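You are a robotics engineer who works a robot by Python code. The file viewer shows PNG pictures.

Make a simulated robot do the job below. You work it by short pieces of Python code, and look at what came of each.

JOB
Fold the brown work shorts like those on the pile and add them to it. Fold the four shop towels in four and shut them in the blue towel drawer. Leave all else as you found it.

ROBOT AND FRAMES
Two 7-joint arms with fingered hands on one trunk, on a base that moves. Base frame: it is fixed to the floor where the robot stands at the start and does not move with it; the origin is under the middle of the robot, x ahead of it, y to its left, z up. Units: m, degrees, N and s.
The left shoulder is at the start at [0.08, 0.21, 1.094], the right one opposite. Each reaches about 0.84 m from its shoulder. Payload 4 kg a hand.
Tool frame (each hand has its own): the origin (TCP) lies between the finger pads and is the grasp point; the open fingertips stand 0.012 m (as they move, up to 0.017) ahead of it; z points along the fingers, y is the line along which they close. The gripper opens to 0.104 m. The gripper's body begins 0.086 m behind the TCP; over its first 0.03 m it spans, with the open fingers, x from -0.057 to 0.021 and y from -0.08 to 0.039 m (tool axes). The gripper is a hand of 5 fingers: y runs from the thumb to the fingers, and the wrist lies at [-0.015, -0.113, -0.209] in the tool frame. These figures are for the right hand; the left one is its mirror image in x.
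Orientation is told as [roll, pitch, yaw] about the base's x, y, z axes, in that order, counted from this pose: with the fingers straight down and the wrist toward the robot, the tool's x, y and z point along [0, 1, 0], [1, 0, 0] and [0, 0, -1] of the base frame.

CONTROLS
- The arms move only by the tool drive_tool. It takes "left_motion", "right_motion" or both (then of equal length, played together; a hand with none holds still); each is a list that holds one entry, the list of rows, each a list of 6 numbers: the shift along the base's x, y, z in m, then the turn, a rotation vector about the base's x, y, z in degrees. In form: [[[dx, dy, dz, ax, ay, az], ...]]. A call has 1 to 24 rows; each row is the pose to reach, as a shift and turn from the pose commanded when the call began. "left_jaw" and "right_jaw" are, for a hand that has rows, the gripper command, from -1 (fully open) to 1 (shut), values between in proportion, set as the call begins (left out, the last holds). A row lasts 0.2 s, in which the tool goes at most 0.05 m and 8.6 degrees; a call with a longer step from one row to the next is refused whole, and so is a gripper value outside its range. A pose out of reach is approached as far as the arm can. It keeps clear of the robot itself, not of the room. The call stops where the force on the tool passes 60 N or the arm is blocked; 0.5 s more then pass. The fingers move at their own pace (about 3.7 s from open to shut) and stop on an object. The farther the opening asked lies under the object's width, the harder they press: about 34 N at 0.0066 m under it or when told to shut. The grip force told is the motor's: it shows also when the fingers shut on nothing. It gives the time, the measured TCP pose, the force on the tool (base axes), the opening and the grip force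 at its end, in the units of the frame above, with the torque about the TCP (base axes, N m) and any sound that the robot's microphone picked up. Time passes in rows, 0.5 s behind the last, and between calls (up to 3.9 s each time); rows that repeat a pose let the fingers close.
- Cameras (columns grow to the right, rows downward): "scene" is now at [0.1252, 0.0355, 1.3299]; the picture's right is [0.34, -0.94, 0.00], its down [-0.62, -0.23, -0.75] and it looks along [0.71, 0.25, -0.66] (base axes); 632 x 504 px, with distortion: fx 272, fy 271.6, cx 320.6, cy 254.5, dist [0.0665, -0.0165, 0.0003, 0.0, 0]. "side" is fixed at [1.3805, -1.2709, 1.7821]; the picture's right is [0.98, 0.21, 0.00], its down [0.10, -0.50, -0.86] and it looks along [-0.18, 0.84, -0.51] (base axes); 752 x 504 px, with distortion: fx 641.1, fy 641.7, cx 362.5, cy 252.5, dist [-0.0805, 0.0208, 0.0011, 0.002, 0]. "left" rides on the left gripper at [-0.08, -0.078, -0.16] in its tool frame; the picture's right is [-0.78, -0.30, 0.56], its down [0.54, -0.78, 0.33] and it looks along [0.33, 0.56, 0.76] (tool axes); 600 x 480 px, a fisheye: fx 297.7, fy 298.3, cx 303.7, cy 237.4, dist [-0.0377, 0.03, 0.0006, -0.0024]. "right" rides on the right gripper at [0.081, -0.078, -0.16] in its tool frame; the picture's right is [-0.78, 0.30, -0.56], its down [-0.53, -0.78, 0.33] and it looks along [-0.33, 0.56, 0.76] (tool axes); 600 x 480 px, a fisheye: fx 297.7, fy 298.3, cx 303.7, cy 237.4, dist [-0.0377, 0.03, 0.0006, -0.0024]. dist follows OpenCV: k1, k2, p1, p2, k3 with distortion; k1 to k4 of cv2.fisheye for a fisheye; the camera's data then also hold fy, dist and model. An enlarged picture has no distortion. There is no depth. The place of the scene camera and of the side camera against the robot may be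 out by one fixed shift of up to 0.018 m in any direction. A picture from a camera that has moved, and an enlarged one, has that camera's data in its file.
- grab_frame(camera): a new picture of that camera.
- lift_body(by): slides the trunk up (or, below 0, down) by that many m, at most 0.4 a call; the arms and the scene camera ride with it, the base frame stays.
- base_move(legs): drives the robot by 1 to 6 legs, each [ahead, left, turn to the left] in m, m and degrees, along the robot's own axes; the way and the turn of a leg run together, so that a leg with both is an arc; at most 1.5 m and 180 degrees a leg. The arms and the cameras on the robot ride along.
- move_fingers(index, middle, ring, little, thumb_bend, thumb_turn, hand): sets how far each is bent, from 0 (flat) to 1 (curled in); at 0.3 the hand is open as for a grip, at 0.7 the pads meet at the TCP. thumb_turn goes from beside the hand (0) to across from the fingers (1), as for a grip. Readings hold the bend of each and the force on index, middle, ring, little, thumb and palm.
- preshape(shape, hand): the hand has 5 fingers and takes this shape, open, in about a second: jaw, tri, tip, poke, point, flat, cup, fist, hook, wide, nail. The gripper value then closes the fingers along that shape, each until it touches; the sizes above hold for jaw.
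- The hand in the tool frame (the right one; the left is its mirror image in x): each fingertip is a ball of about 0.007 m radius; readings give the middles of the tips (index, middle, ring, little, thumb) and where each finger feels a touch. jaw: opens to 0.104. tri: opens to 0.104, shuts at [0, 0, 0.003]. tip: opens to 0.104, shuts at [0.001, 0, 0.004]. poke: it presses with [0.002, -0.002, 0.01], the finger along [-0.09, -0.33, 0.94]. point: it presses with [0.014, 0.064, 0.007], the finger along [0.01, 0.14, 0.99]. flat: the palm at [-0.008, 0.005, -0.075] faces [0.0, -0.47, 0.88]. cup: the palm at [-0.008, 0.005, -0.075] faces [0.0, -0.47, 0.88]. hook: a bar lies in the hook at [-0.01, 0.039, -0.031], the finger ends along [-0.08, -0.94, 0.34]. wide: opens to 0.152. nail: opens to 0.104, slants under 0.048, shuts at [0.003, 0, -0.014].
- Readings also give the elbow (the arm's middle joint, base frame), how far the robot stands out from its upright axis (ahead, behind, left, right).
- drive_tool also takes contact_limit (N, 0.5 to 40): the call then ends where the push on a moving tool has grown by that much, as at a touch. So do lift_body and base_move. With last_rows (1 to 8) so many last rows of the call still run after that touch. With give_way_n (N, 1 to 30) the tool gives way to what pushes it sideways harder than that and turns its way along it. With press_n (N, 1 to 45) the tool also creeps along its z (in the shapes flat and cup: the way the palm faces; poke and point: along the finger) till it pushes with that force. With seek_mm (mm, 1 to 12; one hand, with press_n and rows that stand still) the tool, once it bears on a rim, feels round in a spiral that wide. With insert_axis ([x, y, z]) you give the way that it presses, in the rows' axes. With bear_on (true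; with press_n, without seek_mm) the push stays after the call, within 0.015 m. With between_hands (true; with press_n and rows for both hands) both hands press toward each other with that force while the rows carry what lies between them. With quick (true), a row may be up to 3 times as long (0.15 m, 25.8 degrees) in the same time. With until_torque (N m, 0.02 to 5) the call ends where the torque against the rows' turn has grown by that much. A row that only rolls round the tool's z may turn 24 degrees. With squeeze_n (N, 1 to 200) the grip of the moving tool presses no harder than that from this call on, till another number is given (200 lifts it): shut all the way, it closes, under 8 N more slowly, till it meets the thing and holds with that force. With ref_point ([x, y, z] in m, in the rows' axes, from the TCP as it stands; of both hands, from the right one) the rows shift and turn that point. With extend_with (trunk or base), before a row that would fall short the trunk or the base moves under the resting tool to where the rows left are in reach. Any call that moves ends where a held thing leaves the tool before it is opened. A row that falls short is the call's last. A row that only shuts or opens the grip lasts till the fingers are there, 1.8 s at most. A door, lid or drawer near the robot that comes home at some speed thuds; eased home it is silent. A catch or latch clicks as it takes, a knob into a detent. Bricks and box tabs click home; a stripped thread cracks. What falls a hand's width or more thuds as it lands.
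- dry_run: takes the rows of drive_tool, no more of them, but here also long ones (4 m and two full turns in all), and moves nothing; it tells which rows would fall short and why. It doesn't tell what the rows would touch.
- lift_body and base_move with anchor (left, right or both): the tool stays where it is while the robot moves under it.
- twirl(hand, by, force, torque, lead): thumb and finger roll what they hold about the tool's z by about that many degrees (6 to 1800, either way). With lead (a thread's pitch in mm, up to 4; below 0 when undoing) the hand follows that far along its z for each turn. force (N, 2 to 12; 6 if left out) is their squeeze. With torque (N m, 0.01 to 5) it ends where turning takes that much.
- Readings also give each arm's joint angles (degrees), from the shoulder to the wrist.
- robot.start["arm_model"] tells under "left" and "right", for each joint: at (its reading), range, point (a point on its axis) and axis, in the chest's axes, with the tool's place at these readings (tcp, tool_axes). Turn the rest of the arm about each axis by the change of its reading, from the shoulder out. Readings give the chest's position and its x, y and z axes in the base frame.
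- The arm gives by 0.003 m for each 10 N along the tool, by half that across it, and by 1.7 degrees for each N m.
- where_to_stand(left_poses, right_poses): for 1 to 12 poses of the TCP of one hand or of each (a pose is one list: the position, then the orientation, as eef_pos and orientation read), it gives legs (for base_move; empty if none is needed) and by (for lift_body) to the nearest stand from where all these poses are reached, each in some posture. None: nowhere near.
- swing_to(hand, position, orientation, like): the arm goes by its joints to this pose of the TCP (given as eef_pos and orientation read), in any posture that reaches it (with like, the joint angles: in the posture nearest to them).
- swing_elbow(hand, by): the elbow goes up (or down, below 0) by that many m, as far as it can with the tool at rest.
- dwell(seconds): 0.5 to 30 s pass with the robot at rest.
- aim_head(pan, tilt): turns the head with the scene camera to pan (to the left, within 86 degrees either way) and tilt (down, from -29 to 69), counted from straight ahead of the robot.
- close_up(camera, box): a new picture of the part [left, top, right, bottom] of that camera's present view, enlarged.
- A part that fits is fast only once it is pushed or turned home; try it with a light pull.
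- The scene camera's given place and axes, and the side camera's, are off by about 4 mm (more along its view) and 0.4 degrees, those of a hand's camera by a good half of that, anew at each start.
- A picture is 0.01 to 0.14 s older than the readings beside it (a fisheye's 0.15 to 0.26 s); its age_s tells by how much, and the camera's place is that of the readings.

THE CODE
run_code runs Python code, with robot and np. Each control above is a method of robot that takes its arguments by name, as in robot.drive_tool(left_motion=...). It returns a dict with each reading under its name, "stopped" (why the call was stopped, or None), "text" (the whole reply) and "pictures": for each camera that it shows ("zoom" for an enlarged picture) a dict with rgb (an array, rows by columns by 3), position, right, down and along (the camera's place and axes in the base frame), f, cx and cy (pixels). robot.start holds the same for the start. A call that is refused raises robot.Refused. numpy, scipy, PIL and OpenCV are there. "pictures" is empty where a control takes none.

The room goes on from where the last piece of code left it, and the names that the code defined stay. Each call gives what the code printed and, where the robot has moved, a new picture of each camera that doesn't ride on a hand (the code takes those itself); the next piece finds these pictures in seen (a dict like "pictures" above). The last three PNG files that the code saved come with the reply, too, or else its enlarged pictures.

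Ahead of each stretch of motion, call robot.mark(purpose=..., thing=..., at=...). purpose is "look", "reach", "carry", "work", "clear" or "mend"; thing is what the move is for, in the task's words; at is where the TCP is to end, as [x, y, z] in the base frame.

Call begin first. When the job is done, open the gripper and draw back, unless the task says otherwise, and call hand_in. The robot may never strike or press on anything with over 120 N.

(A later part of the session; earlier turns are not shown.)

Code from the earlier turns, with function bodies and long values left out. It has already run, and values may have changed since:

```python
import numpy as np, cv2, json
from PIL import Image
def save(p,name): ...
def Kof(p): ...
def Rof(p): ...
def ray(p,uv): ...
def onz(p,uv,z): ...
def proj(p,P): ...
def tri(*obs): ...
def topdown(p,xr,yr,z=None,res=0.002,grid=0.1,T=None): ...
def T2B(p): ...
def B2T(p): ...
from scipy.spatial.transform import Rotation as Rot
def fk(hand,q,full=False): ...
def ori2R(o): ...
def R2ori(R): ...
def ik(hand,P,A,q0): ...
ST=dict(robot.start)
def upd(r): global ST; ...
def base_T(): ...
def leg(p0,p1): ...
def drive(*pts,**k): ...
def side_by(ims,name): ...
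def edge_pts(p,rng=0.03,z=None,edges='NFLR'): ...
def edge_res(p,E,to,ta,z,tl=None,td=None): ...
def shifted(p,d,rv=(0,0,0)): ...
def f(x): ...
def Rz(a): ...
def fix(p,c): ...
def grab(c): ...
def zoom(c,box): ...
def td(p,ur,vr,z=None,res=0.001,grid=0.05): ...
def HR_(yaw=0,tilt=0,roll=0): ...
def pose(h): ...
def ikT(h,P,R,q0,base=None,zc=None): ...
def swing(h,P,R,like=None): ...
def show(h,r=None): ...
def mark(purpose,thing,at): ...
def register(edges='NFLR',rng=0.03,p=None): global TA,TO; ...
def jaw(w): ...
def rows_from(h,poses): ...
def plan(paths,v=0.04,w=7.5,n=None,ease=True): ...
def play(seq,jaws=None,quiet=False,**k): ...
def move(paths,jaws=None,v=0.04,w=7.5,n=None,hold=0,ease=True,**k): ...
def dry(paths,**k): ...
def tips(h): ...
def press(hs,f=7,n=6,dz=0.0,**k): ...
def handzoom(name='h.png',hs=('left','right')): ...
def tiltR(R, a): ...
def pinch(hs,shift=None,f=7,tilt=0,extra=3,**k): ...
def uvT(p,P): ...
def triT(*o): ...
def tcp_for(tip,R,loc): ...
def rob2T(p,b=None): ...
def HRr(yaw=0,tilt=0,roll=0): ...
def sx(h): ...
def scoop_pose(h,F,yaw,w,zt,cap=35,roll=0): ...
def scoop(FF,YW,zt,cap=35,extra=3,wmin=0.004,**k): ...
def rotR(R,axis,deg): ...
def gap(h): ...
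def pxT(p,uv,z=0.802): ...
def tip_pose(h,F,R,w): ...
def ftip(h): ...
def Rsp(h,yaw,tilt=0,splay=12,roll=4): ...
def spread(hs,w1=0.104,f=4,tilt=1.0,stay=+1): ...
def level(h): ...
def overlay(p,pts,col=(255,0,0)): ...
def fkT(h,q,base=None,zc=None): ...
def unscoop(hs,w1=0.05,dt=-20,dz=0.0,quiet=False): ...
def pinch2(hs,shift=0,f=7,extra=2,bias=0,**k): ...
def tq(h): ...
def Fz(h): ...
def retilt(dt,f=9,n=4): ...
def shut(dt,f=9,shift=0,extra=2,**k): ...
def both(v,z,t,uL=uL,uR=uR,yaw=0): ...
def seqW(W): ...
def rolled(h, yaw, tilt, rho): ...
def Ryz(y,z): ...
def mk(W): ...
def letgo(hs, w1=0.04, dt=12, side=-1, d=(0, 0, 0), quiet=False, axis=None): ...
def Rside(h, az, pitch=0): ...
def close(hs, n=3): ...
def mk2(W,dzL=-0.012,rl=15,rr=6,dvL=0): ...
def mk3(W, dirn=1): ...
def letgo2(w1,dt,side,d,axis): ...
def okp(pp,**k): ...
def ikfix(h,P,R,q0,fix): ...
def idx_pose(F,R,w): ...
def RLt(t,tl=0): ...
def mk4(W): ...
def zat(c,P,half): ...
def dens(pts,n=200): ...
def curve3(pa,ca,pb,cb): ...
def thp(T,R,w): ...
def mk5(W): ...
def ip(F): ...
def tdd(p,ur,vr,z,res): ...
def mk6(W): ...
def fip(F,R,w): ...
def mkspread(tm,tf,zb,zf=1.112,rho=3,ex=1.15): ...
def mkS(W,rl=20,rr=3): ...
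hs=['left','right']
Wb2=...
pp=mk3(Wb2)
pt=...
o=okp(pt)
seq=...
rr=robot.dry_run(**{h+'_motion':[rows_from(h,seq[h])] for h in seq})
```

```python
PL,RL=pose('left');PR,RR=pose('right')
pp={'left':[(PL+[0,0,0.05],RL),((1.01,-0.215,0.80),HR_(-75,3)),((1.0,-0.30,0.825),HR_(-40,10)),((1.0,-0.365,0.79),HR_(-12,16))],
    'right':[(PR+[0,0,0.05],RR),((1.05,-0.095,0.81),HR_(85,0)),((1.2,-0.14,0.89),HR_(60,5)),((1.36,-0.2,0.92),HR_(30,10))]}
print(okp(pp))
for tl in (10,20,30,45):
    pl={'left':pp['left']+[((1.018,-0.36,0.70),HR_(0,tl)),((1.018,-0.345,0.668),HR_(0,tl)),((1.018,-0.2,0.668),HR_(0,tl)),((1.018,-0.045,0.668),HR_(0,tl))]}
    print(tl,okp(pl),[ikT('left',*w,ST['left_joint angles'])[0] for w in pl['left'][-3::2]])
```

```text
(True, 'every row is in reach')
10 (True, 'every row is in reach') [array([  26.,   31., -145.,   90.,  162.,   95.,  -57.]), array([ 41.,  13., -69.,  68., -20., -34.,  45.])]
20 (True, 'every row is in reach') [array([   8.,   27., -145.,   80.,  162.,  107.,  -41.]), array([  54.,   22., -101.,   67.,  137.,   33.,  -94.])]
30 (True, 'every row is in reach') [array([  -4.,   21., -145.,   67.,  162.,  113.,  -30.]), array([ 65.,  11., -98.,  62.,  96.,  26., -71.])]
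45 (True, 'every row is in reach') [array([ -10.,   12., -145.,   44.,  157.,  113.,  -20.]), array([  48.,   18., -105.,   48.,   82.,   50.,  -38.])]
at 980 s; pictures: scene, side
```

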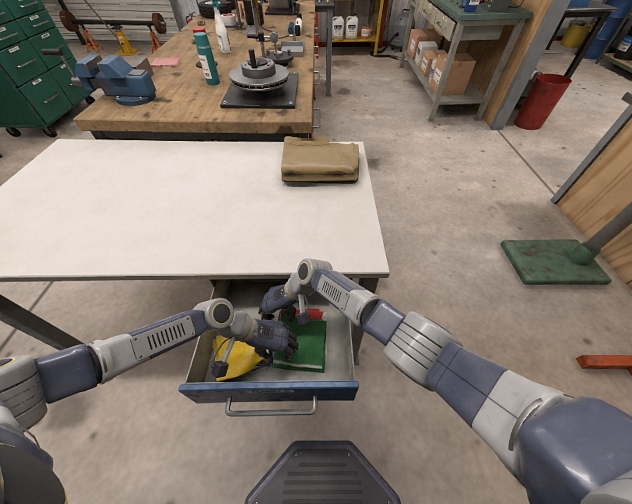

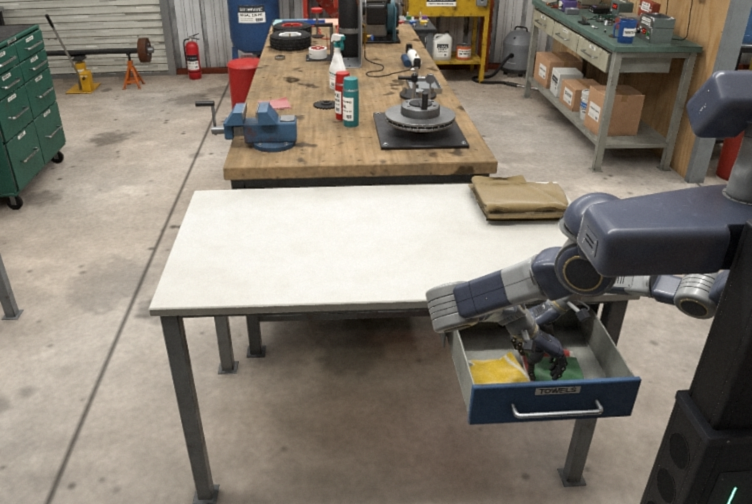

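```python
def jpath(h,wps):
    seq=plan({h:wps})[h];q=np.array(ST[h+'_joint angles'],float);Q=[q];E=[]
    for P,R in seq:
        q,e,ea,el=ikT(h,P,R,q);Q.append(q);E.append((e,ea))
    Q=np.array(Q);return Q,np.max(E,axis=0)
for yaw,tl in [(0,0),(0,10),(-20,5),(-35,5),(-45,10)]:
    w=[(PL+[0,0,0.05],RL),((1.01,-0.215,0.80),HR_(-78,2)),((1.01,-0.30,0.82),HR_((yaw-80)/2,tl/2)),((1.015,-0.36,0.78),HR_(yaw,tl)),((1.018,-0.36,0.70),HR_(yaw,tl)),((1.018,-0.345,0.668),HR_(yaw,tl)),((1.018,-0.2,0.668),HR_(yaw,tl)),((1.018,-0.045,0.668),HR_(yaw,tl))]
    Q,E=jpath('left',w);print('L',yaw,tl,E,np.abs(np.diff(Q,axis=0)).sum(0),Q[-10],Q[-1])
for yaw,tl in [(0,0),(0,10),(15,10),(30,10)]:
    w=[(PR+[0,0,0.05],RR),((1.03,-0.11,0.80),HR_(80,2)),((1.05,-0.26,0.825),HR_((yaw+80)/2,tl/2)),((1.06,-0.36,0.78),HR_(yaw,tl)),((1.06,-0.36,0.70),HR_(yaw,tl)),((1.06,-0.345,0.668),HR_(yaw,tl)),((1.06,-0.2,0.668),HR_(yaw,tl)),((1.06,-0.045,0.668),HR_(yaw,tl))]
    Q,E=jpath('right',w);print('R',yaw,tl,E,np.abs(np.diff(Q,axis=0)).sum(0),Q[-10],Q[-1],okp({'right':w})[0])
```

```text
L 0 0 [0.049 7.5  ] [212.4  66.2  60.6 125.5 160.2 130.6 263. ] [  20.   46. -145.  103.    3.  -91.  129.] [  33.   50. -113.   66.   12.  -42.   82.]
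L 0 10 [0.054 8.1  ] [257.4  61.2  57.6 125.5 187.2 161.6 291. ] [  -5.   42. -145.   96.    8. -106.  150.] [  38.   45. -116.   68.  -11.  -43.   96.]
L -20 5 [ 0.076 11.6  ] [210.4  58.2  56.6 121.5 145.2 131.6 227. ] [  31.   47. -145.  106.   -6.  -79.  104.] [  41.   50. -117.   66.    9.  -23.   66.]
L -35 5 [ 0.072 11.   ] [118.4  62.2  54.6 121.5 143.2  47.6 142. ] [  96.   46. -145.  104.   29.  -31.    8.] [  39.   56. -121.   62.   39.   -9.   33.]
L -45 10 [ 0.067 10.2  ] [107.4  48.2  76.6 119.5 125.2  38.6 134. ] [ 105.   47. -145.   99.   68.  -25.  -43.] [ 48.  40. -97.  58.  89. -22. -55.]
R 0 0 [0. 0.] [ 51.6  97.4  39.7 154.1 137.2  87.9 183.3] [-22.  -0. -63.  83. -38. -81.  90.] [-21.  38. -48.  39.  -8. -51.  71.] True
R 0 10 [0.01 0.6 ] [147.6  99.4  93.7 151.1 164.2  95.9 205.3] [  5. -12. -83.  78. -60. -74.  93.] [105. -44. -90.  46. -97. -19.  55.] True
R 15 10 [0. 0.] [ 48.6 132.4  34.7 151.1 184.2  49.9 156.3] [ -3. -23. -59.  85. -68. -50.  75.] [-10.  31. -57.  48. -19. -37.  68.] True
R 30 10 [0. 0.] [ 49.6 152.4  26.7 152.1 181.2  76.9 124.3] [  8. -35. -47.  88. -58. -23.  39.] [ -5.  29. -55.  49.  -2. -26.  36.] True
at 980 s; pictures: scene, side
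```

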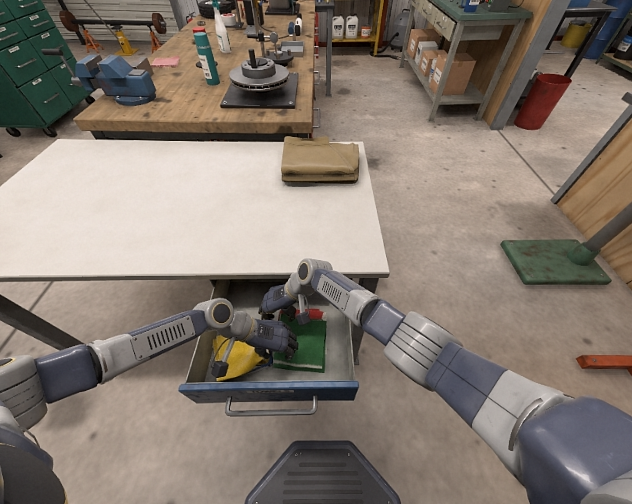

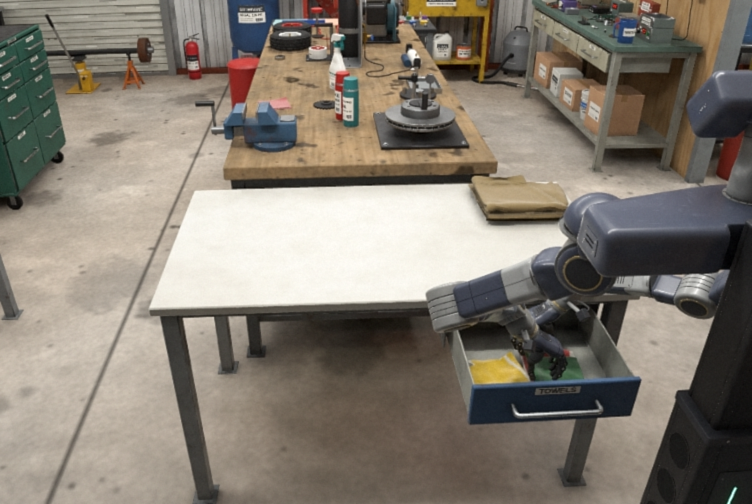

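```python
pp={'left':[(PL+[0,0,0.055],RL),((0.97,-0.19,0.81),HR_(-85,2)),((0.86,-0.2,0.88),HR_(-70,6)),((0.77,-0.21,0.92),HR_(-55,10))],
    'right':[(PR+[0,0,0.055],RR),((1.04,-0.11,0.80),HR_(82,1)),((1.07,-0.25,0.82),HR_(50,4)),((1.06,-0.36,0.775),HR_(14,6))]}
o=okp(pp);print(o)
seq=plan(pp,v=0.04);print(len(seq['left']))
if o[0]:
    mark('reach','blue towel drawer',(1.06,-0.36,0.775))
    r=move(pp,v=0.04)
    a=zat('scene',np.array([1.02,-0.13,0.66]),105);save(a,'a.png')
    c=zat('side',np.array([1.02,-0.14,0.69]),100);save(c,'b.png')
    td(a,(0.78,1.26),(-0.33,0.05),z=0.65,res=0.0006).save('c.png')
```

```text
(True, 'every row is in reach')
14
left t 983.7 P [ 0.7694 -0.2097  0.9205] F [-1.6  0.4  0. ] w 0.0403 gf 0.1 ff [0.0, 0.0, 0.0, 0.0, 0.0, 0.0] q [103, 78, -101, 96, 122, -62, -76] stop None
right t 983.7 P [ 1.0605 -0.3611  0.7758] F [-1.  -0.9 -0.6] w 0.0421 gf 0.1 ff [0.0, 0.1, 0.1, 0.0, 0.1, 0.0] q [12, -40, -63, 103, -66, -50, 47] stop None
at 984 s; pictures: scene, side, a.png, b.png, c.png
```

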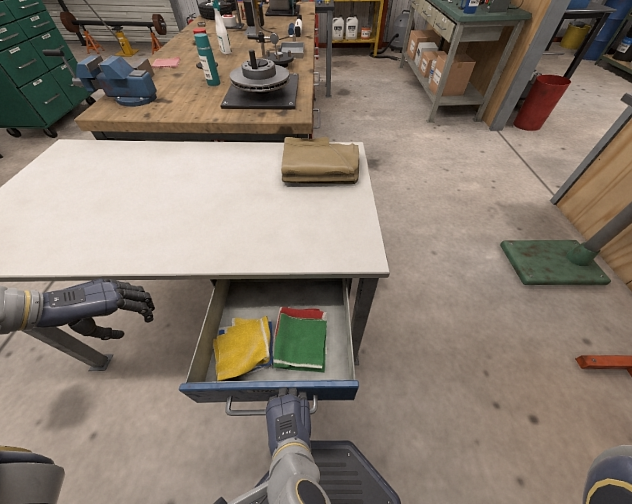

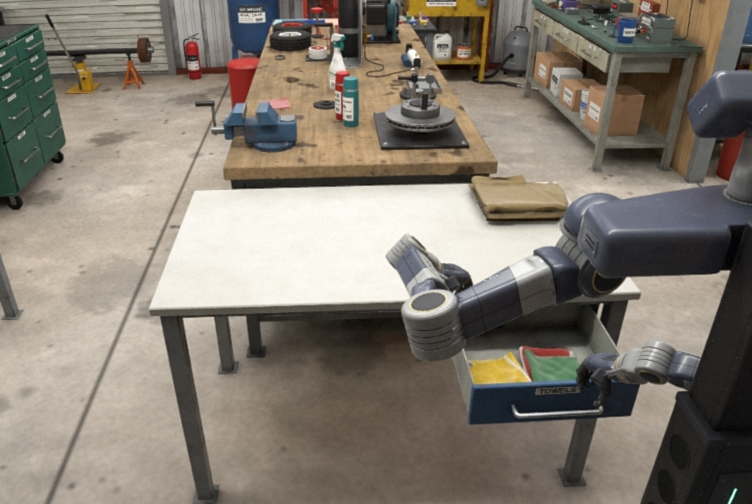

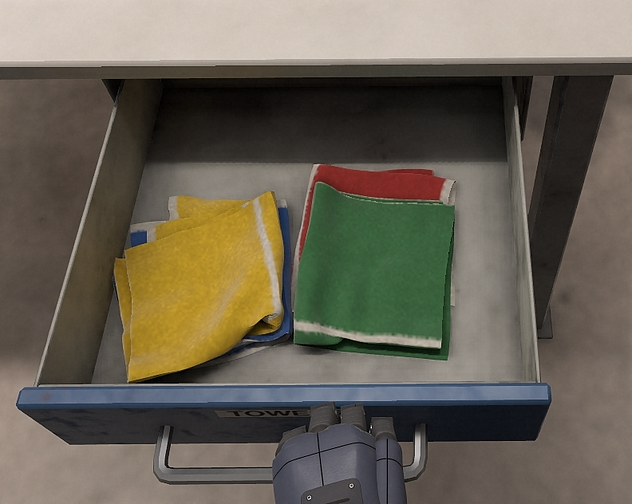

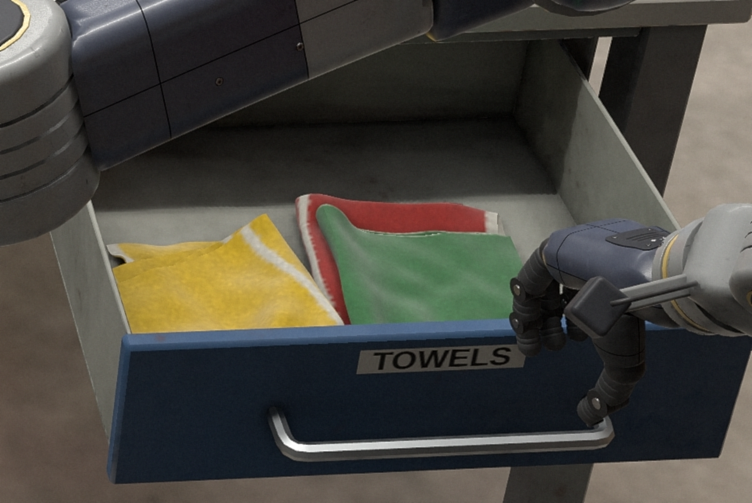

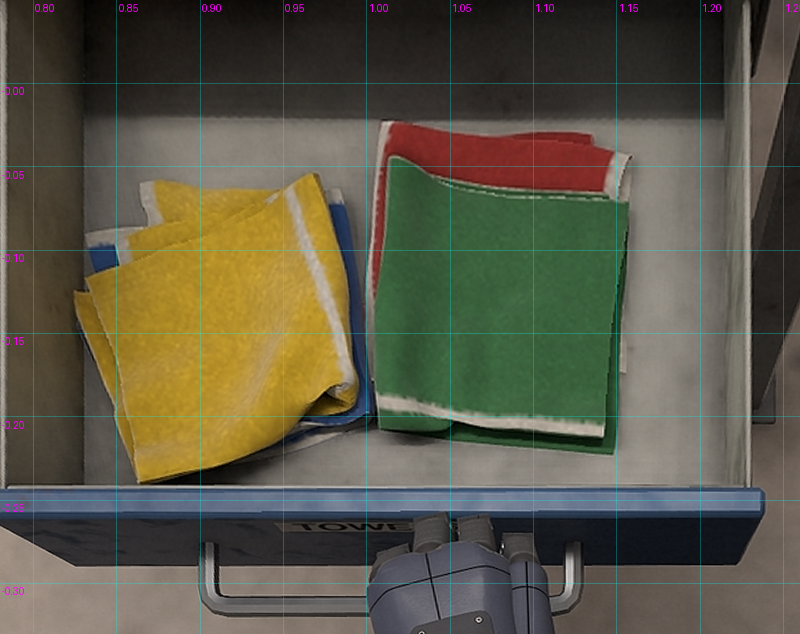

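```python
Pc=np.array([0.86,-0.10,0.65])
a=zat('scene',Pc+[0.04,-0.04,0],52);c=zat('side',Pc+[0.03,0,0],45);b=zat('left',Pc+[0.04,-0.04,0],110)
save(a,'a.png');save(c,'b.png');save(b,'c.png')
```

```text
at 984 s; pictures: a.png, b.png, c.png
```

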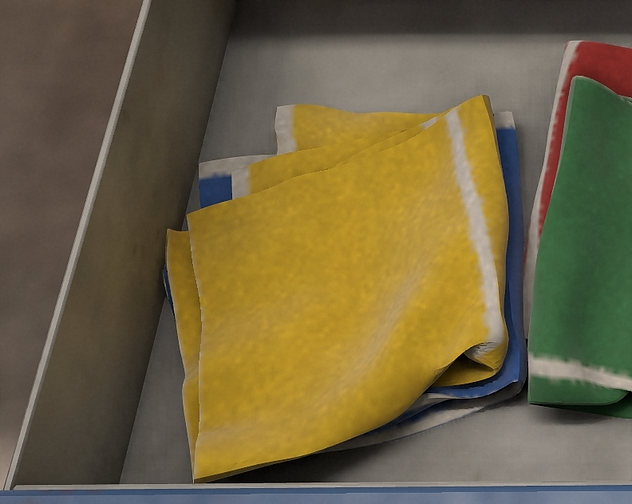

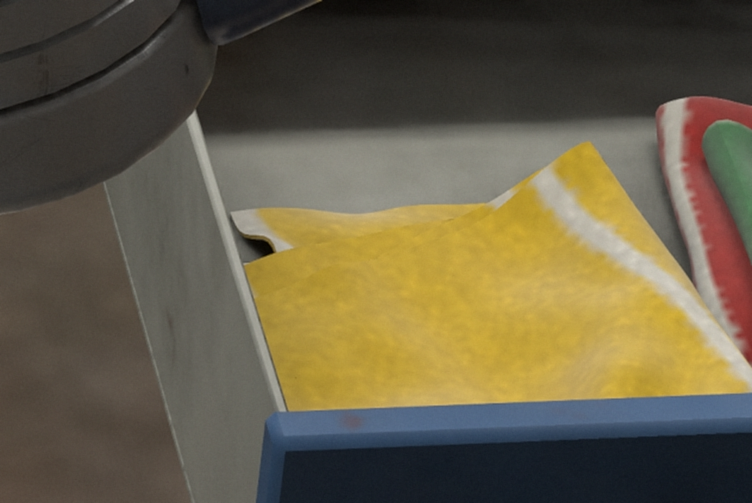

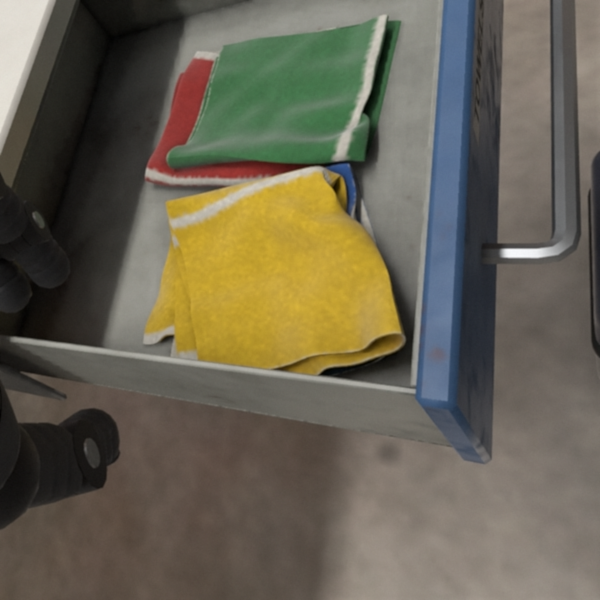

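```python
print('D',triT((a,(277,105)),(b,(144,342)),(c,(231,212))))
print('H2',triT((a,(231,172)),(b,(171,355))))
print('top',triT((a,(187,214)),(c,(246,263))),pxT(a,(187,214),0.665))
print('p2',pxT(a,(166,228),0.66))
print('NL',triT((a,(195,482)),(b,(405,340))))
print('FR',triT((a,(487,96)),(b,(166,200)),(c,(590,142))))
print('NR',triT((a,(505,350)),(b,(328,169))))
print('blue',pxT(a,(198,162),0.635),pxT(a,(512,112),0.635),triT((a,(523,380)),(b,(347,163))))
```

```text
D (array([ 0.855 , -0.0475,  0.6241]), array([0.0013, 0.0017, 0.0005]))
H2 (array([ 0.8429, -0.0872,  0.6379]), array([0.0024, 0.0024]))
top (array([ 0.84  , -0.1263,  0.6711]), array([0.0002, 0.0002])) [ 0.8374 -0.1235  0.665 ]
p2 [ 0.827  -0.1283  0.66  ]
NL (array([ 0.8653, -0.2432,  0.6534]), array([0.0016, 0.0016]))
FR (array([ 0.971 , -0.0575,  0.6553]), array([0.0006, 0.0013, 0.0014]))
NR (array([ 0.9938, -0.1835,  0.6463]), array([0.0009, 0.0009]))
blue [ 0.8247 -0.0829  0.635 ] [ 0.9813 -0.0563  0.635 ] (array([ 1.0023, -0.1943,  0.6388]), array([0.0005, 0.0005]))
at 984 s; pictures: none, as the robot has not moved
```

```python
a=zat('scene',np.array([0.89,-0.10,0.655]),30);b=zat('left',np.array([0.89,-0.10,0.655]),50)
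side_by([a,b],'a.png')
d=zat('right',np.array([0.89,-0.12,0.66]),90);save(d,'b.png')
```

```text
at 984 s; pictures: a.png, b.png
```

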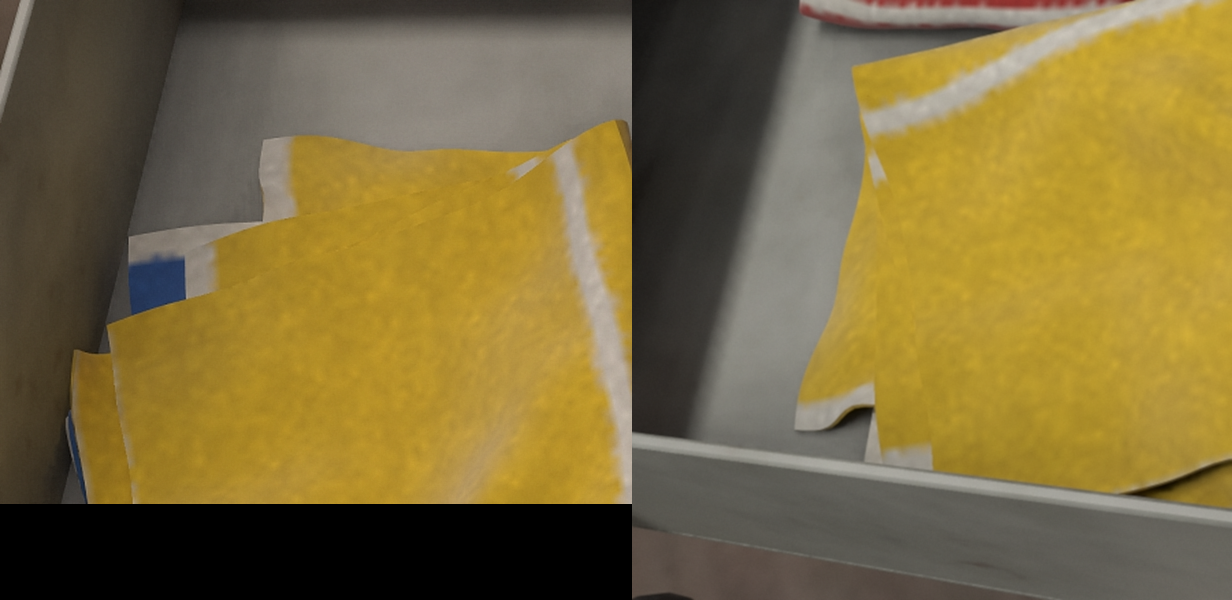

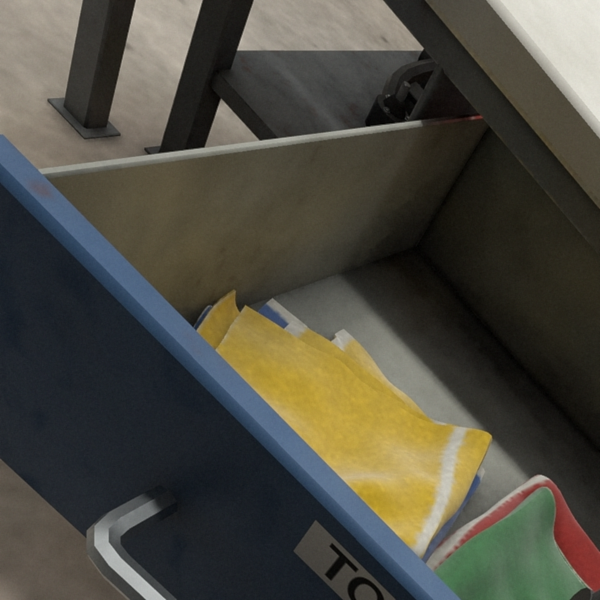

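```python
d=zat('right',np.array([0.88,-0.10,0.655]),50);save(d,'b.png')
print('top',pxT(a,(107,325),0.66),uvT(d,pxT(a,(107,325),0.66)),uvT(d,pxT(a,(107,325),0.67)))
print('p2',uvT(d,pxT(a,(74,350),0.66)),uvT(d,pxT(a,(74,350),0.67)))
```

```text
top [ 0.8352 -0.1215  0.66  ] [176.3231 213.9298] [190.6914 199.5756]
p2 [137.9661 197.5397] [152.1555 182.7758]
at 984 s; pictures: b.png
```

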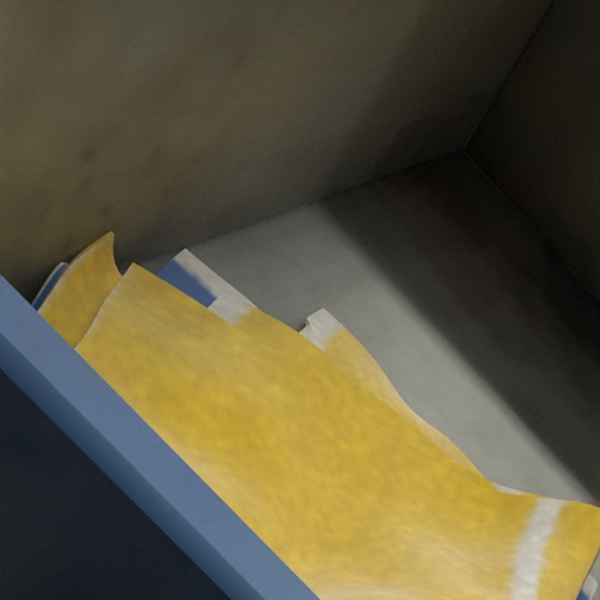

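```python
for nm,pa,pd_ in [('top',(107,325),(132,262)),('p2',(74,350),(112,232)),('H2',(186,250),(218,296)),('blue',(129,236),(186,249)),('D',(262,139),(324,308)),('stripe',(563,147),(551,499)),('blue2',(66,418),(63,263))]:
    print(nm,triT((a,pa),(d,pd_)))
curve3(a,[(150,310),(186,299),(230,287),(290,268),(350,248),(420,218),(490,183)],d,[(132,262),(170,285),(207,307),(235,325),(290,355),(350,392),(410,435),(460,468),(495,487),(540,498)])
print('H2 edge');curve3(a,[(215,240),(260,224),(330,208),(400,195)],d,[(218,296),(252,307),(298,332),(330,355),(400,420),(480,476)])
```

```text
top (array([ 0.8215, -0.106 ,  0.6243]), array([0.0003, 0.0003]))
p2 (array([ 0.8193, -0.1191,  0.6375]), array([0.0006, 0.0006]))
H2 (array([ 0.8371, -0.08  ,  0.6182]), array([0.0001, 0.0001]))
blue (array([ 0.8194, -0.0753,  0.6182]), array([0.0006, 0.0006]))
D (array([ 0.8534, -0.0437,  0.6183]), array([0.0007, 0.0007]))
stripe (array([ 0.9517, -0.0594,  0.643 ]), array([0.0002, 0.0002]))
blue2 (array([ 0.8195, -0.1368,  0.6318]), array([0.0006, 0.0006]))
(150, 310) [171. 285.] [ 0.8331 -0.102   0.6255] 0.0001
(186, 299) [205. 306.] [ 0.8438 -0.0997  0.6277] 0.0
(230, 287) [246. 331.] [ 0.8568 -0.0972  0.6303] 0.0001
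(290, 268) [304. 364.] [ 0.8749 -0.0934  0.6347] 0.0001
(350, 248) [358. 398.] [ 0.8921 -0.0882  0.6367] 0.0
(420, 218) [415. 438.] [ 0.9101 -0.0774  0.6337] 0.0001
(490, 183) [473. 475.] [ 0.9287 -0.0652  0.6314] 0.0001
H2 edge
(215, 240) [250. 306.] [ 0.8473 -0.0796  0.6242] 0.0
(260, 224) [293. 329.] [ 0.8607 -0.0761  0.6274] 0.0001
(330, 208) [350. 374.] [ 0.881  -0.0715  0.6282] 0.0001
(400, 195) [401. 421.] [ 0.9007 -0.0665  0.6263] 0.0001
at 984 s; pictures: none, as the robot has not moved
```

```python
B=(0.88,-0.41,90)
for h,P,R,q in [('right',(0.886,-0.057,0.628),rolled('right',95,0,-12),[10,20,-45,60,60,-60,-60]),
              ('right',(0.98,0.2,1.09),HR_(0,10),[12,59,-32,96,14,-94,28]),('left',(0.73,0.2,1.09),HR_(0,10),[12,59,-32,96,14,-94,28]),
              ('right',(0.98,-0.02,0.93),HR_(0,6),[27,-5,-49,136,-15,-90,16]),
              ('right',(0.86,0.17,0.815),HR_(90,0),[12,48,-47,56,67,-76,-68]),('left',(0.86,0.065,0.815),HR_(-90,0),[29,69,-105,83,97,-43,-46])]:
    print(h,P,ikT(h,P,R,q,base=B))
mark('mend','yellow shop towel',(0.80,-0.2,0.776))
r=drive(B)
register();print(base_T());show('left');show('right')
a=zat('scene',np.array([0.92,-0.12,0.64]),80);save(a,'a.png')
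```

```text
right (0.886, -0.057, 0.628) (array([ 18.,   0., -37.,  71.,  40., -57., -98.]), np.float64(0.0), np.float64(0.0), array([ 1.1 , -0.35,  0.91]))
right (0.98, 0.2, 1.09) (array([  9.,  61., -34.,  89.,  13., -97.,  29.]), np.float64(0.0), np.float64(0.0), array([ 1.14, -0.08,  1.05]))
left (0.73, 0.2, 1.09) (array([ 16.,  59., -31.,  91.,  17., -96.,  23.]), np.float64(0.0), np.float64(0.0), array([ 0.59, -0.1 ,  1.04]))
right (0.98, -0.02, 0.93) (array([ 23.,   3., -52., 129., -18., -93.,  23.]), np.float64(0.0), np.float64(0.0), array([ 1.11, -0.33,  0.91]))
right (0.86, 0.17, 0.815) (array([ -1.,  58., -44.,  33.,  72., -71., -75.]), np.float64(0.0), np.float64(0.0), array([ 1.1 , -0.09,  1.04]))
left (0.86, 0.065, 0.815) (array([  29.,   67., -101.,   73.,  103.,  -49.,  -58.]), np.float64(0.0), np.float64(0.0), array([ 0.52, -0.1 ,  1.1 ]))
base [[0.163, 0.261, 0.302]] [ 0.878  -0.4133 89.9983] None
reg [-0.0017 -0.0025] 0.2005653413126015 {'N': 53, 'F': 32, 'L': 25, 'R': 31} 0.0009374733537175425
reg [-0.0003  0.0002] -0.023714327156071253 {'N': 50, 'F': 33, 'L': 26, 'R': 32} 0.0010087384588440274
[ 0.8794 -0.4145 89.8215]
left t 987.0 P [ 0.5059 -0.0477  0.92  ] F [-1.6 -0.5 -1.2] w 0.0403 gf 0.1 ff [0.0, 0.0, 0.1, 0.1, 0.0, 0.0] q [103, 78, -101, 96, 122, -62, -76] stop None
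right t 987.0 P [ 0.7978 -0.1975  0.7753] F [ 0.8 -0.4  0.1] w 0.0421 gf 0.0 ff [0.1, 0.0, 0.0, 0.0, 0.0, 0.1] q [10, -38, -63, 103, -64, -52, 49] stop None
at 987 s; pictures: scene, side, a.png
```

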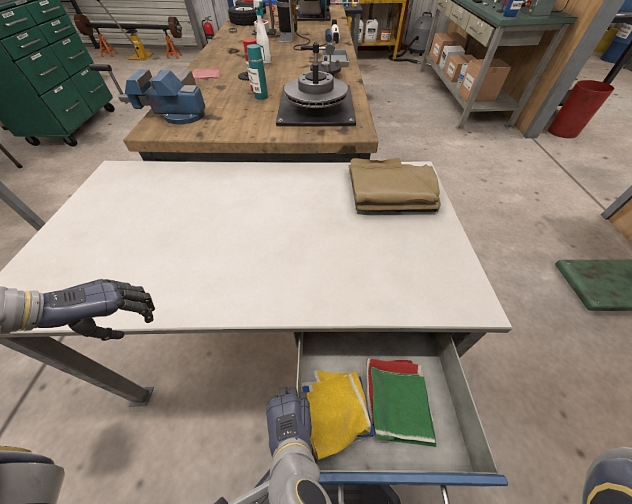

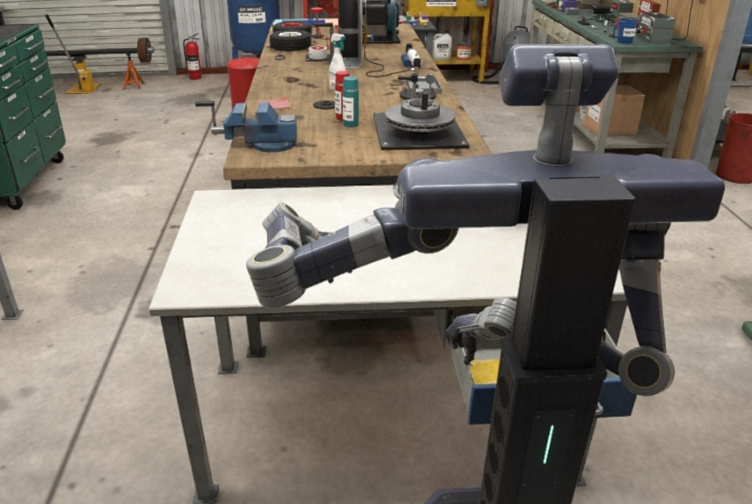

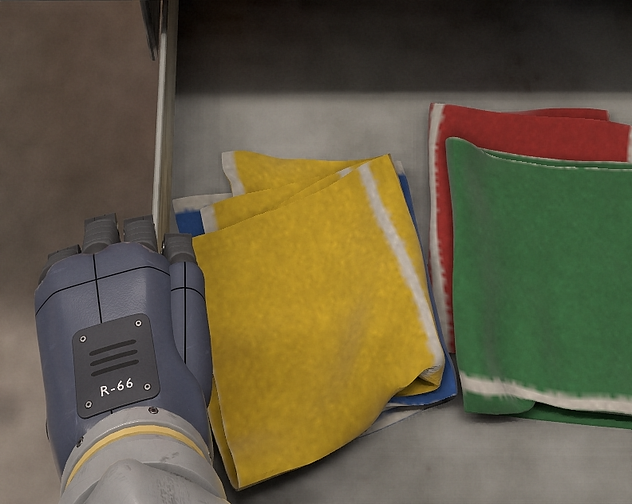

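```python
Rg=rolled('right',95,0,-12)
pp={'right':[((0.855,-0.14,0.78),rolled('right',55,3,-6)),((0.887,-0.08,0.735),rolled('right',90,0,-12)),((0.888,-0.061,0.655),Rg)]}
o=okp(pp);print(o)
if o[0]:
    mark('mend','yellow shop towel',(0.888,-0.061,0.655))
    r=move(pp,{'right':0.033},v=0.03)
    print(tips('right'))
    a=zat('scene',np.array([0.89,-0.07,0.64]),45);d=zat('right',np.array([0.89,-0.06,0.63]),100);side_by([a,d],'a.png')
    side_by([td(a,(0.81,1.0),(-0.13,-0.01),z=0.623,res=0.0003,grid=0.02),td(d,(0.81,1.0),(-0.13,-0.01),z=0.623,res=0.0003,grid=0.02)],'b.png')
```

```text
(True, 'every row is in reach')
right t 990.3 P [ 0.8884 -0.0605  0.6545] F [ 1.  -0.2  0.9] w 0.0335 gf 0.0 ff [0.1, 0.0, 0.1, 0.0, 0.0, 0.0] q [-18, -2, 0, 78, 38, -62, -95] stop None
[[ 0.8652 -0.0675  0.6493]
 [ 0.8652 -0.051   0.6527]
 [ 0.862  -0.0355  0.6602]
 [ 0.8596 -0.0231  0.6747]
 [ 0.9126 -0.0579  0.6518]]
at 990 s; pictures: scene, side, a.png, b.png
```

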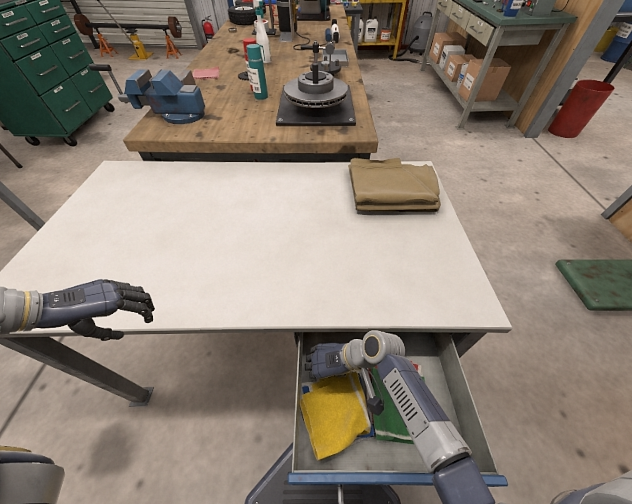

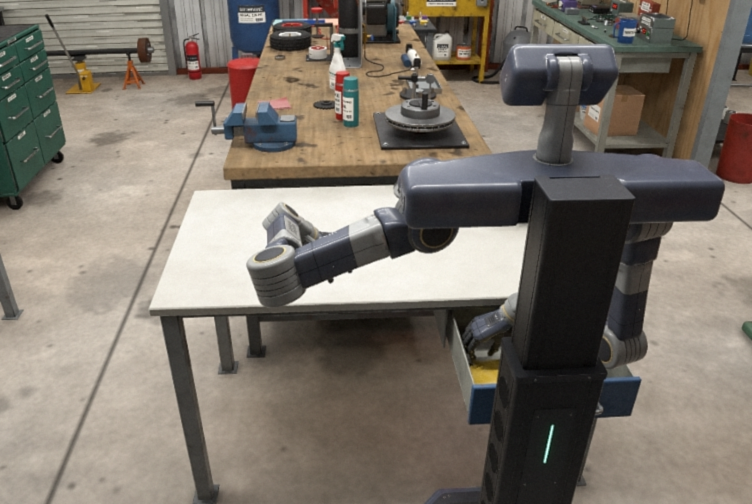

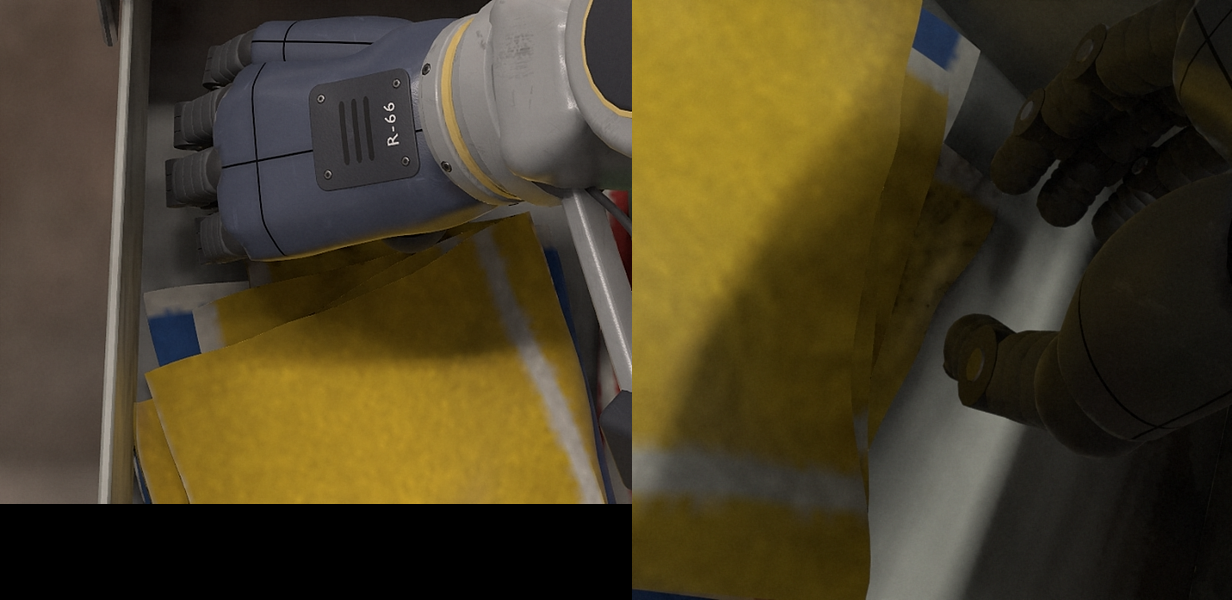

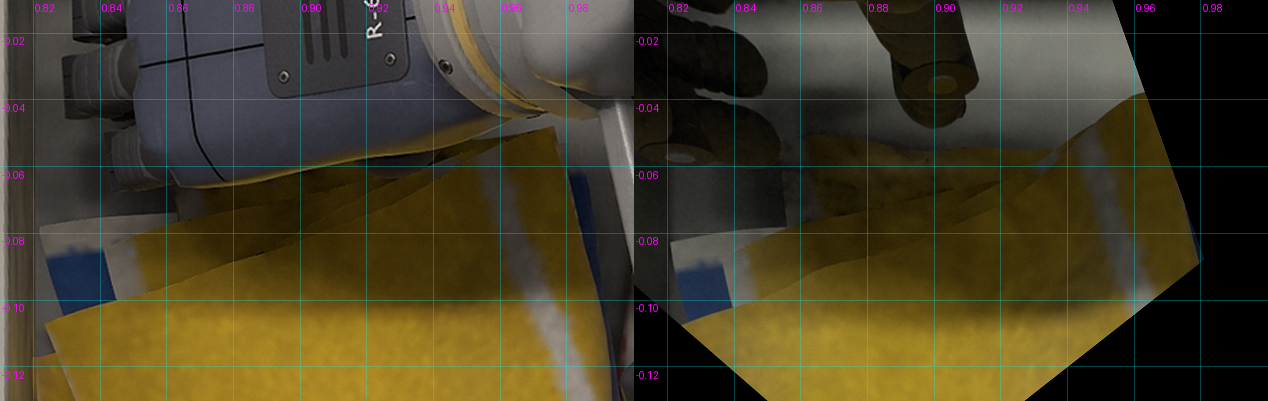

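```python
Rg=rolled('right',86,2.5,-11)
r=move({'right':[((0.889,-0.0612,0.640),Rg)]},v=0.012)
r=press(['right'],7,n=7,dz=-0.003)
print(tips('right'))
d=zat('right',np.array([0.89,-0.06,0.63]),100)
im=Image.fromarray(np.clip(d['rgb'].astype(float)*2.2,0,255).astype(np.uint8));im.save('a.png')
```

```text
right t 991.4 P [ 0.8885 -0.0615  0.6398] F [-0.1 -1.3 -0.4] w 0.0335 gf 0.1 ff [0.0, 0.0, 0.0, 0.0, 0.1, 0.0] q [-18, -4, -1, 77, 41, -53, -91] stop None
right t 993.0 P [ 0.8887 -0.0604  0.637 ] F [-1.1 -0.5  5.6] w 0.0335 gf 0.0 ff [0.1, 0.1, 0.0, 0.1, 0.0, 0.1] q [-18, -4, 0, 76, 42, -53, -92] stop None
[[ 0.8646 -0.0636  0.6329]
 [ 0.8673 -0.0474  0.6361]
 [ 0.8669 -0.0315  0.6436]
 [ 0.8671 -0.0189  0.658 ]
 [ 0.9126 -0.0617  0.6337]]
at 993 s; pictures: scene, side, a.png
```

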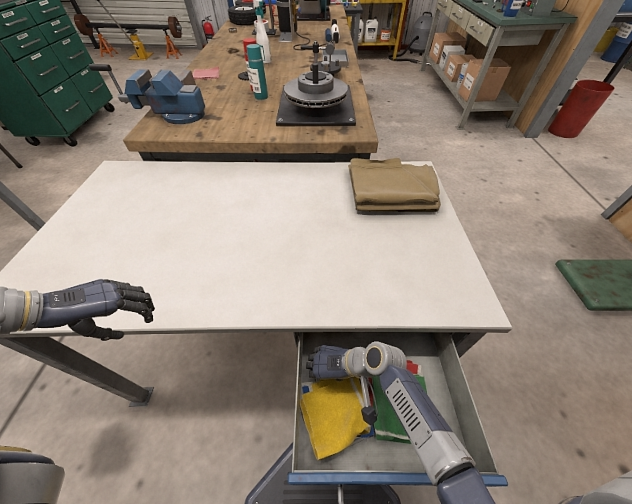

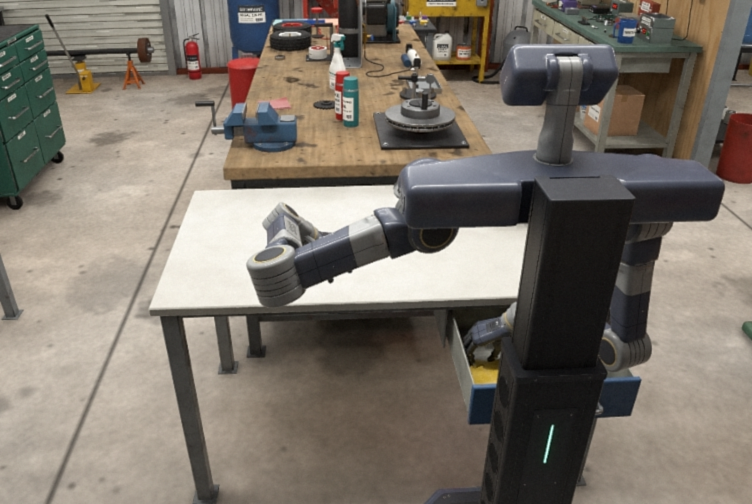

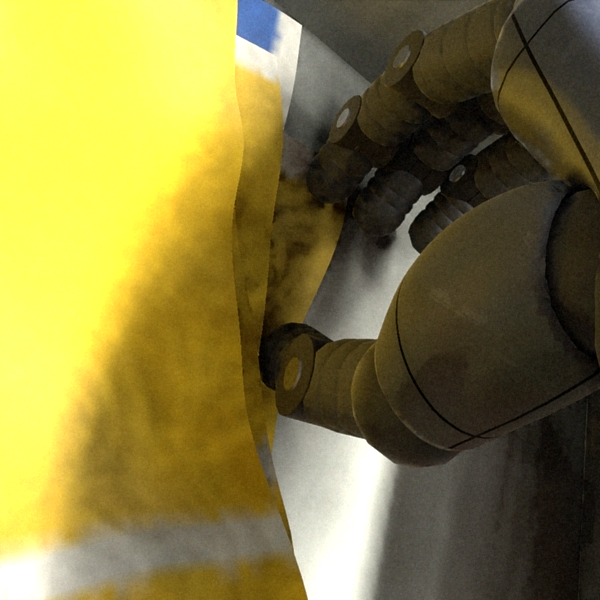

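```python
r=shut({'right':0},7,extra=3)
d=zat('right',np.array([0.89,-0.06,0.63]),100)
im=Image.fromarray(np.clip(d['rgb'].astype(float)*2.2,0,255).astype(np.uint8));im.save('a.png')
```

```text
right t 997.3 P [ 0.8874 -0.0602  0.6357] F [-2.5 -1.9  6.4] w 0.0 gf 33.6 ff [0.0, 0.0, 0.0, 0.1, 0.1, 0.1] q [-18, -4, 0, 75, 42, -53, -92] stop None
{'right': (-0.0069, -0.0103)}
at 999 s; pictures: scene, side, a.png
```

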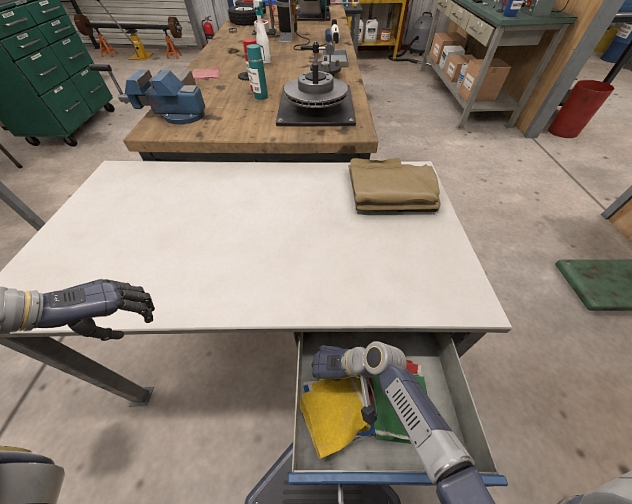

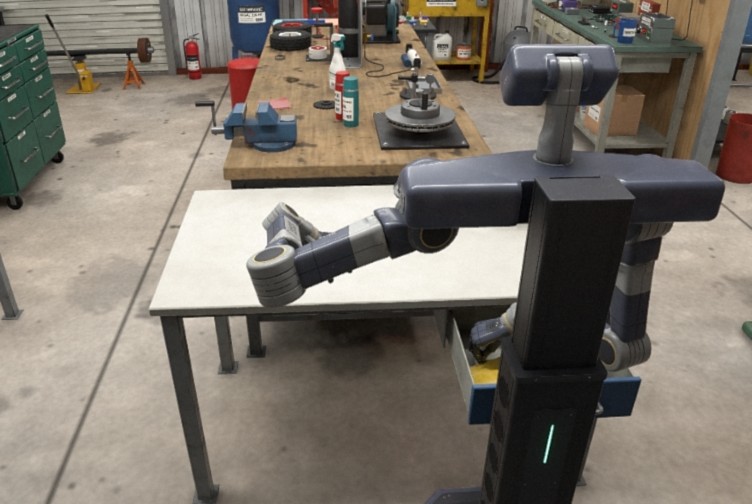

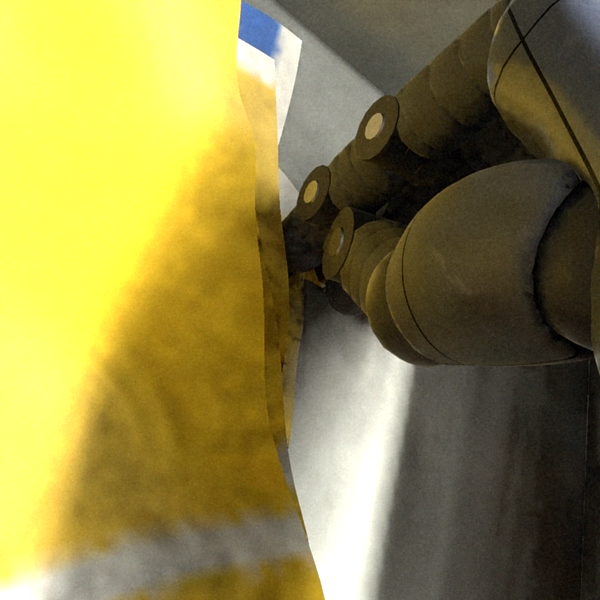

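```python
def br(p,g=2.2): return Image.fromarray(np.clip(255*(p['rgb']/255.)**(1/g),0,255).astype(np.uint8))
print(tips('right'))
d=zat('right',np.array([0.885,-0.062,0.63]),50);a=zat('scene',np.array([0.89,-0.08,0.64]),30)
side_by([br(d),br(a,1.6)],'a.png')
c=zat('side',np.array([0.88,-0.07,0.65]),40);b=zat('left',np.array([0.88,-0.07,0.7]),80);side_by([br(c,1.5),b],'b.png')
```

```text
[[ 0.8858 -0.0661  0.6317]
 [ 0.8906 -0.0484  0.6352]
 [ 0.8899 -0.0322  0.6407]
 [ 0.8892 -0.0196  0.6561]
 [ 0.8796 -0.0596  0.6378]]
at 1006 s; pictures: a.png, b.png
```

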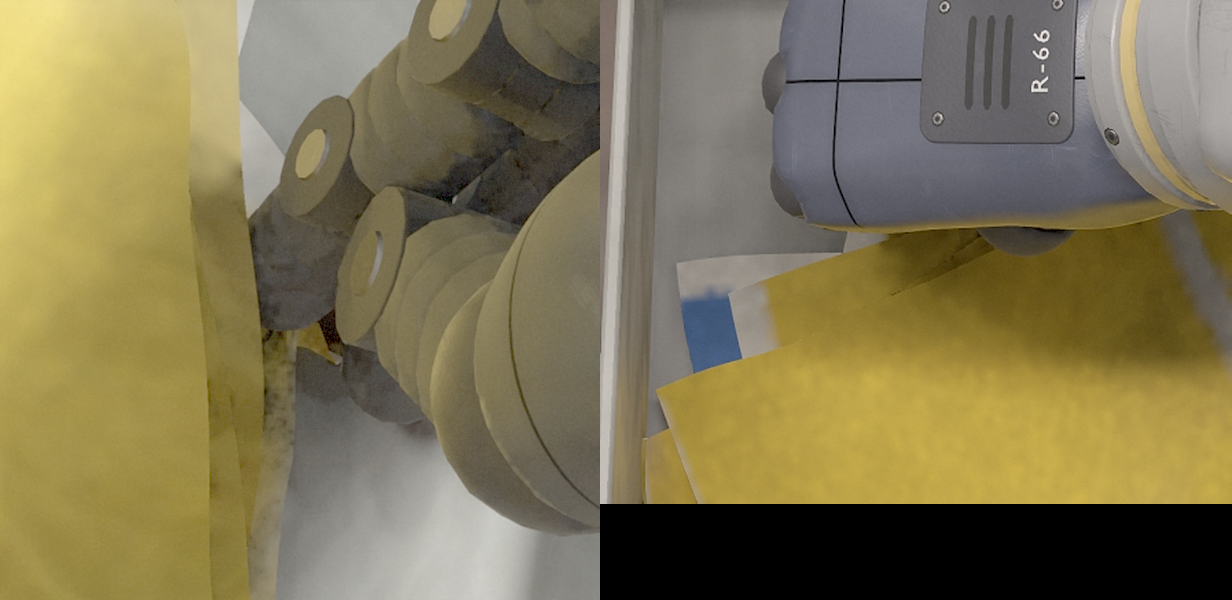

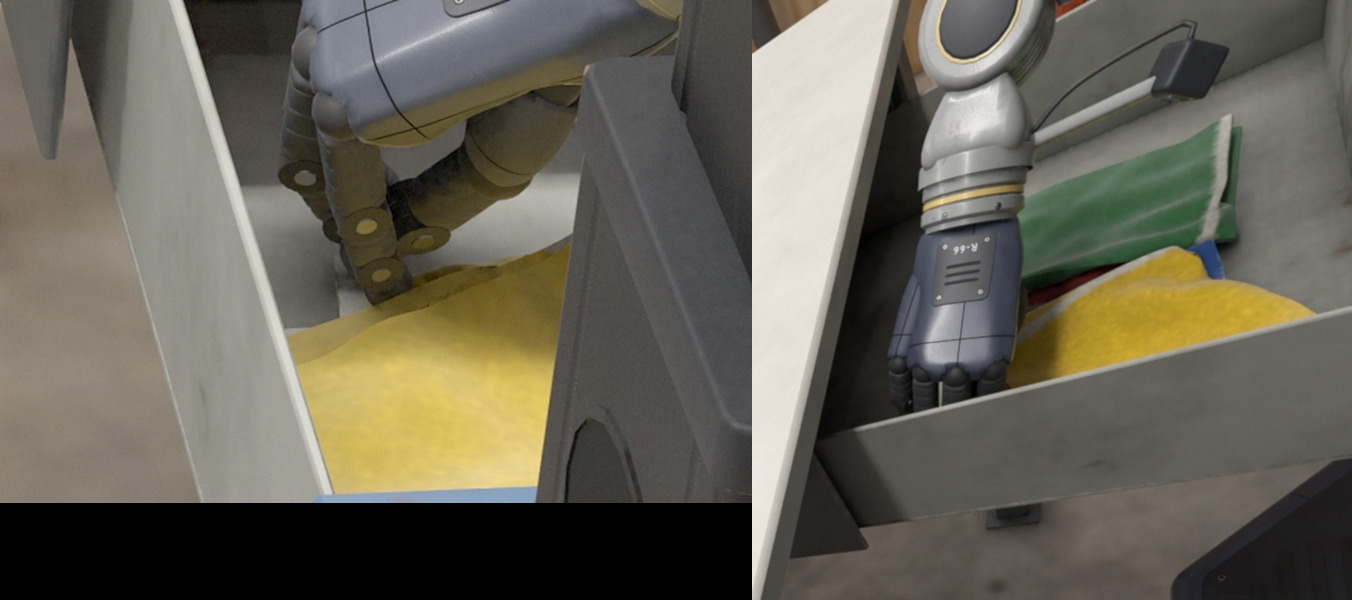

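```python
P,R=pose('right')
r=move({'right':[(P+[0,-0.003,0.028],R)]},v=0.012)
print(gap('right'))
d=zat('right',np.array([0.885,-0.062,0.645]),80);c=zat('side',np.array([0.88,-0.07,0.65]),40)
side_by([br(d),br(c,1.5)],'a.png')
```

```text
right t 1010.4 P [ 0.8881 -0.063   0.6607] F [-1.2 -0.  -0.8] w 0.0 gf 3.0 ff [0.0, 0.0, 0.0, 0.1, 0.0, 0.0] q [-18, -6, -1, 82, 40, -56, -88] stop None
(-0.0014, -0.0047)
at 1010 s; pictures: scene, side, a.png
```

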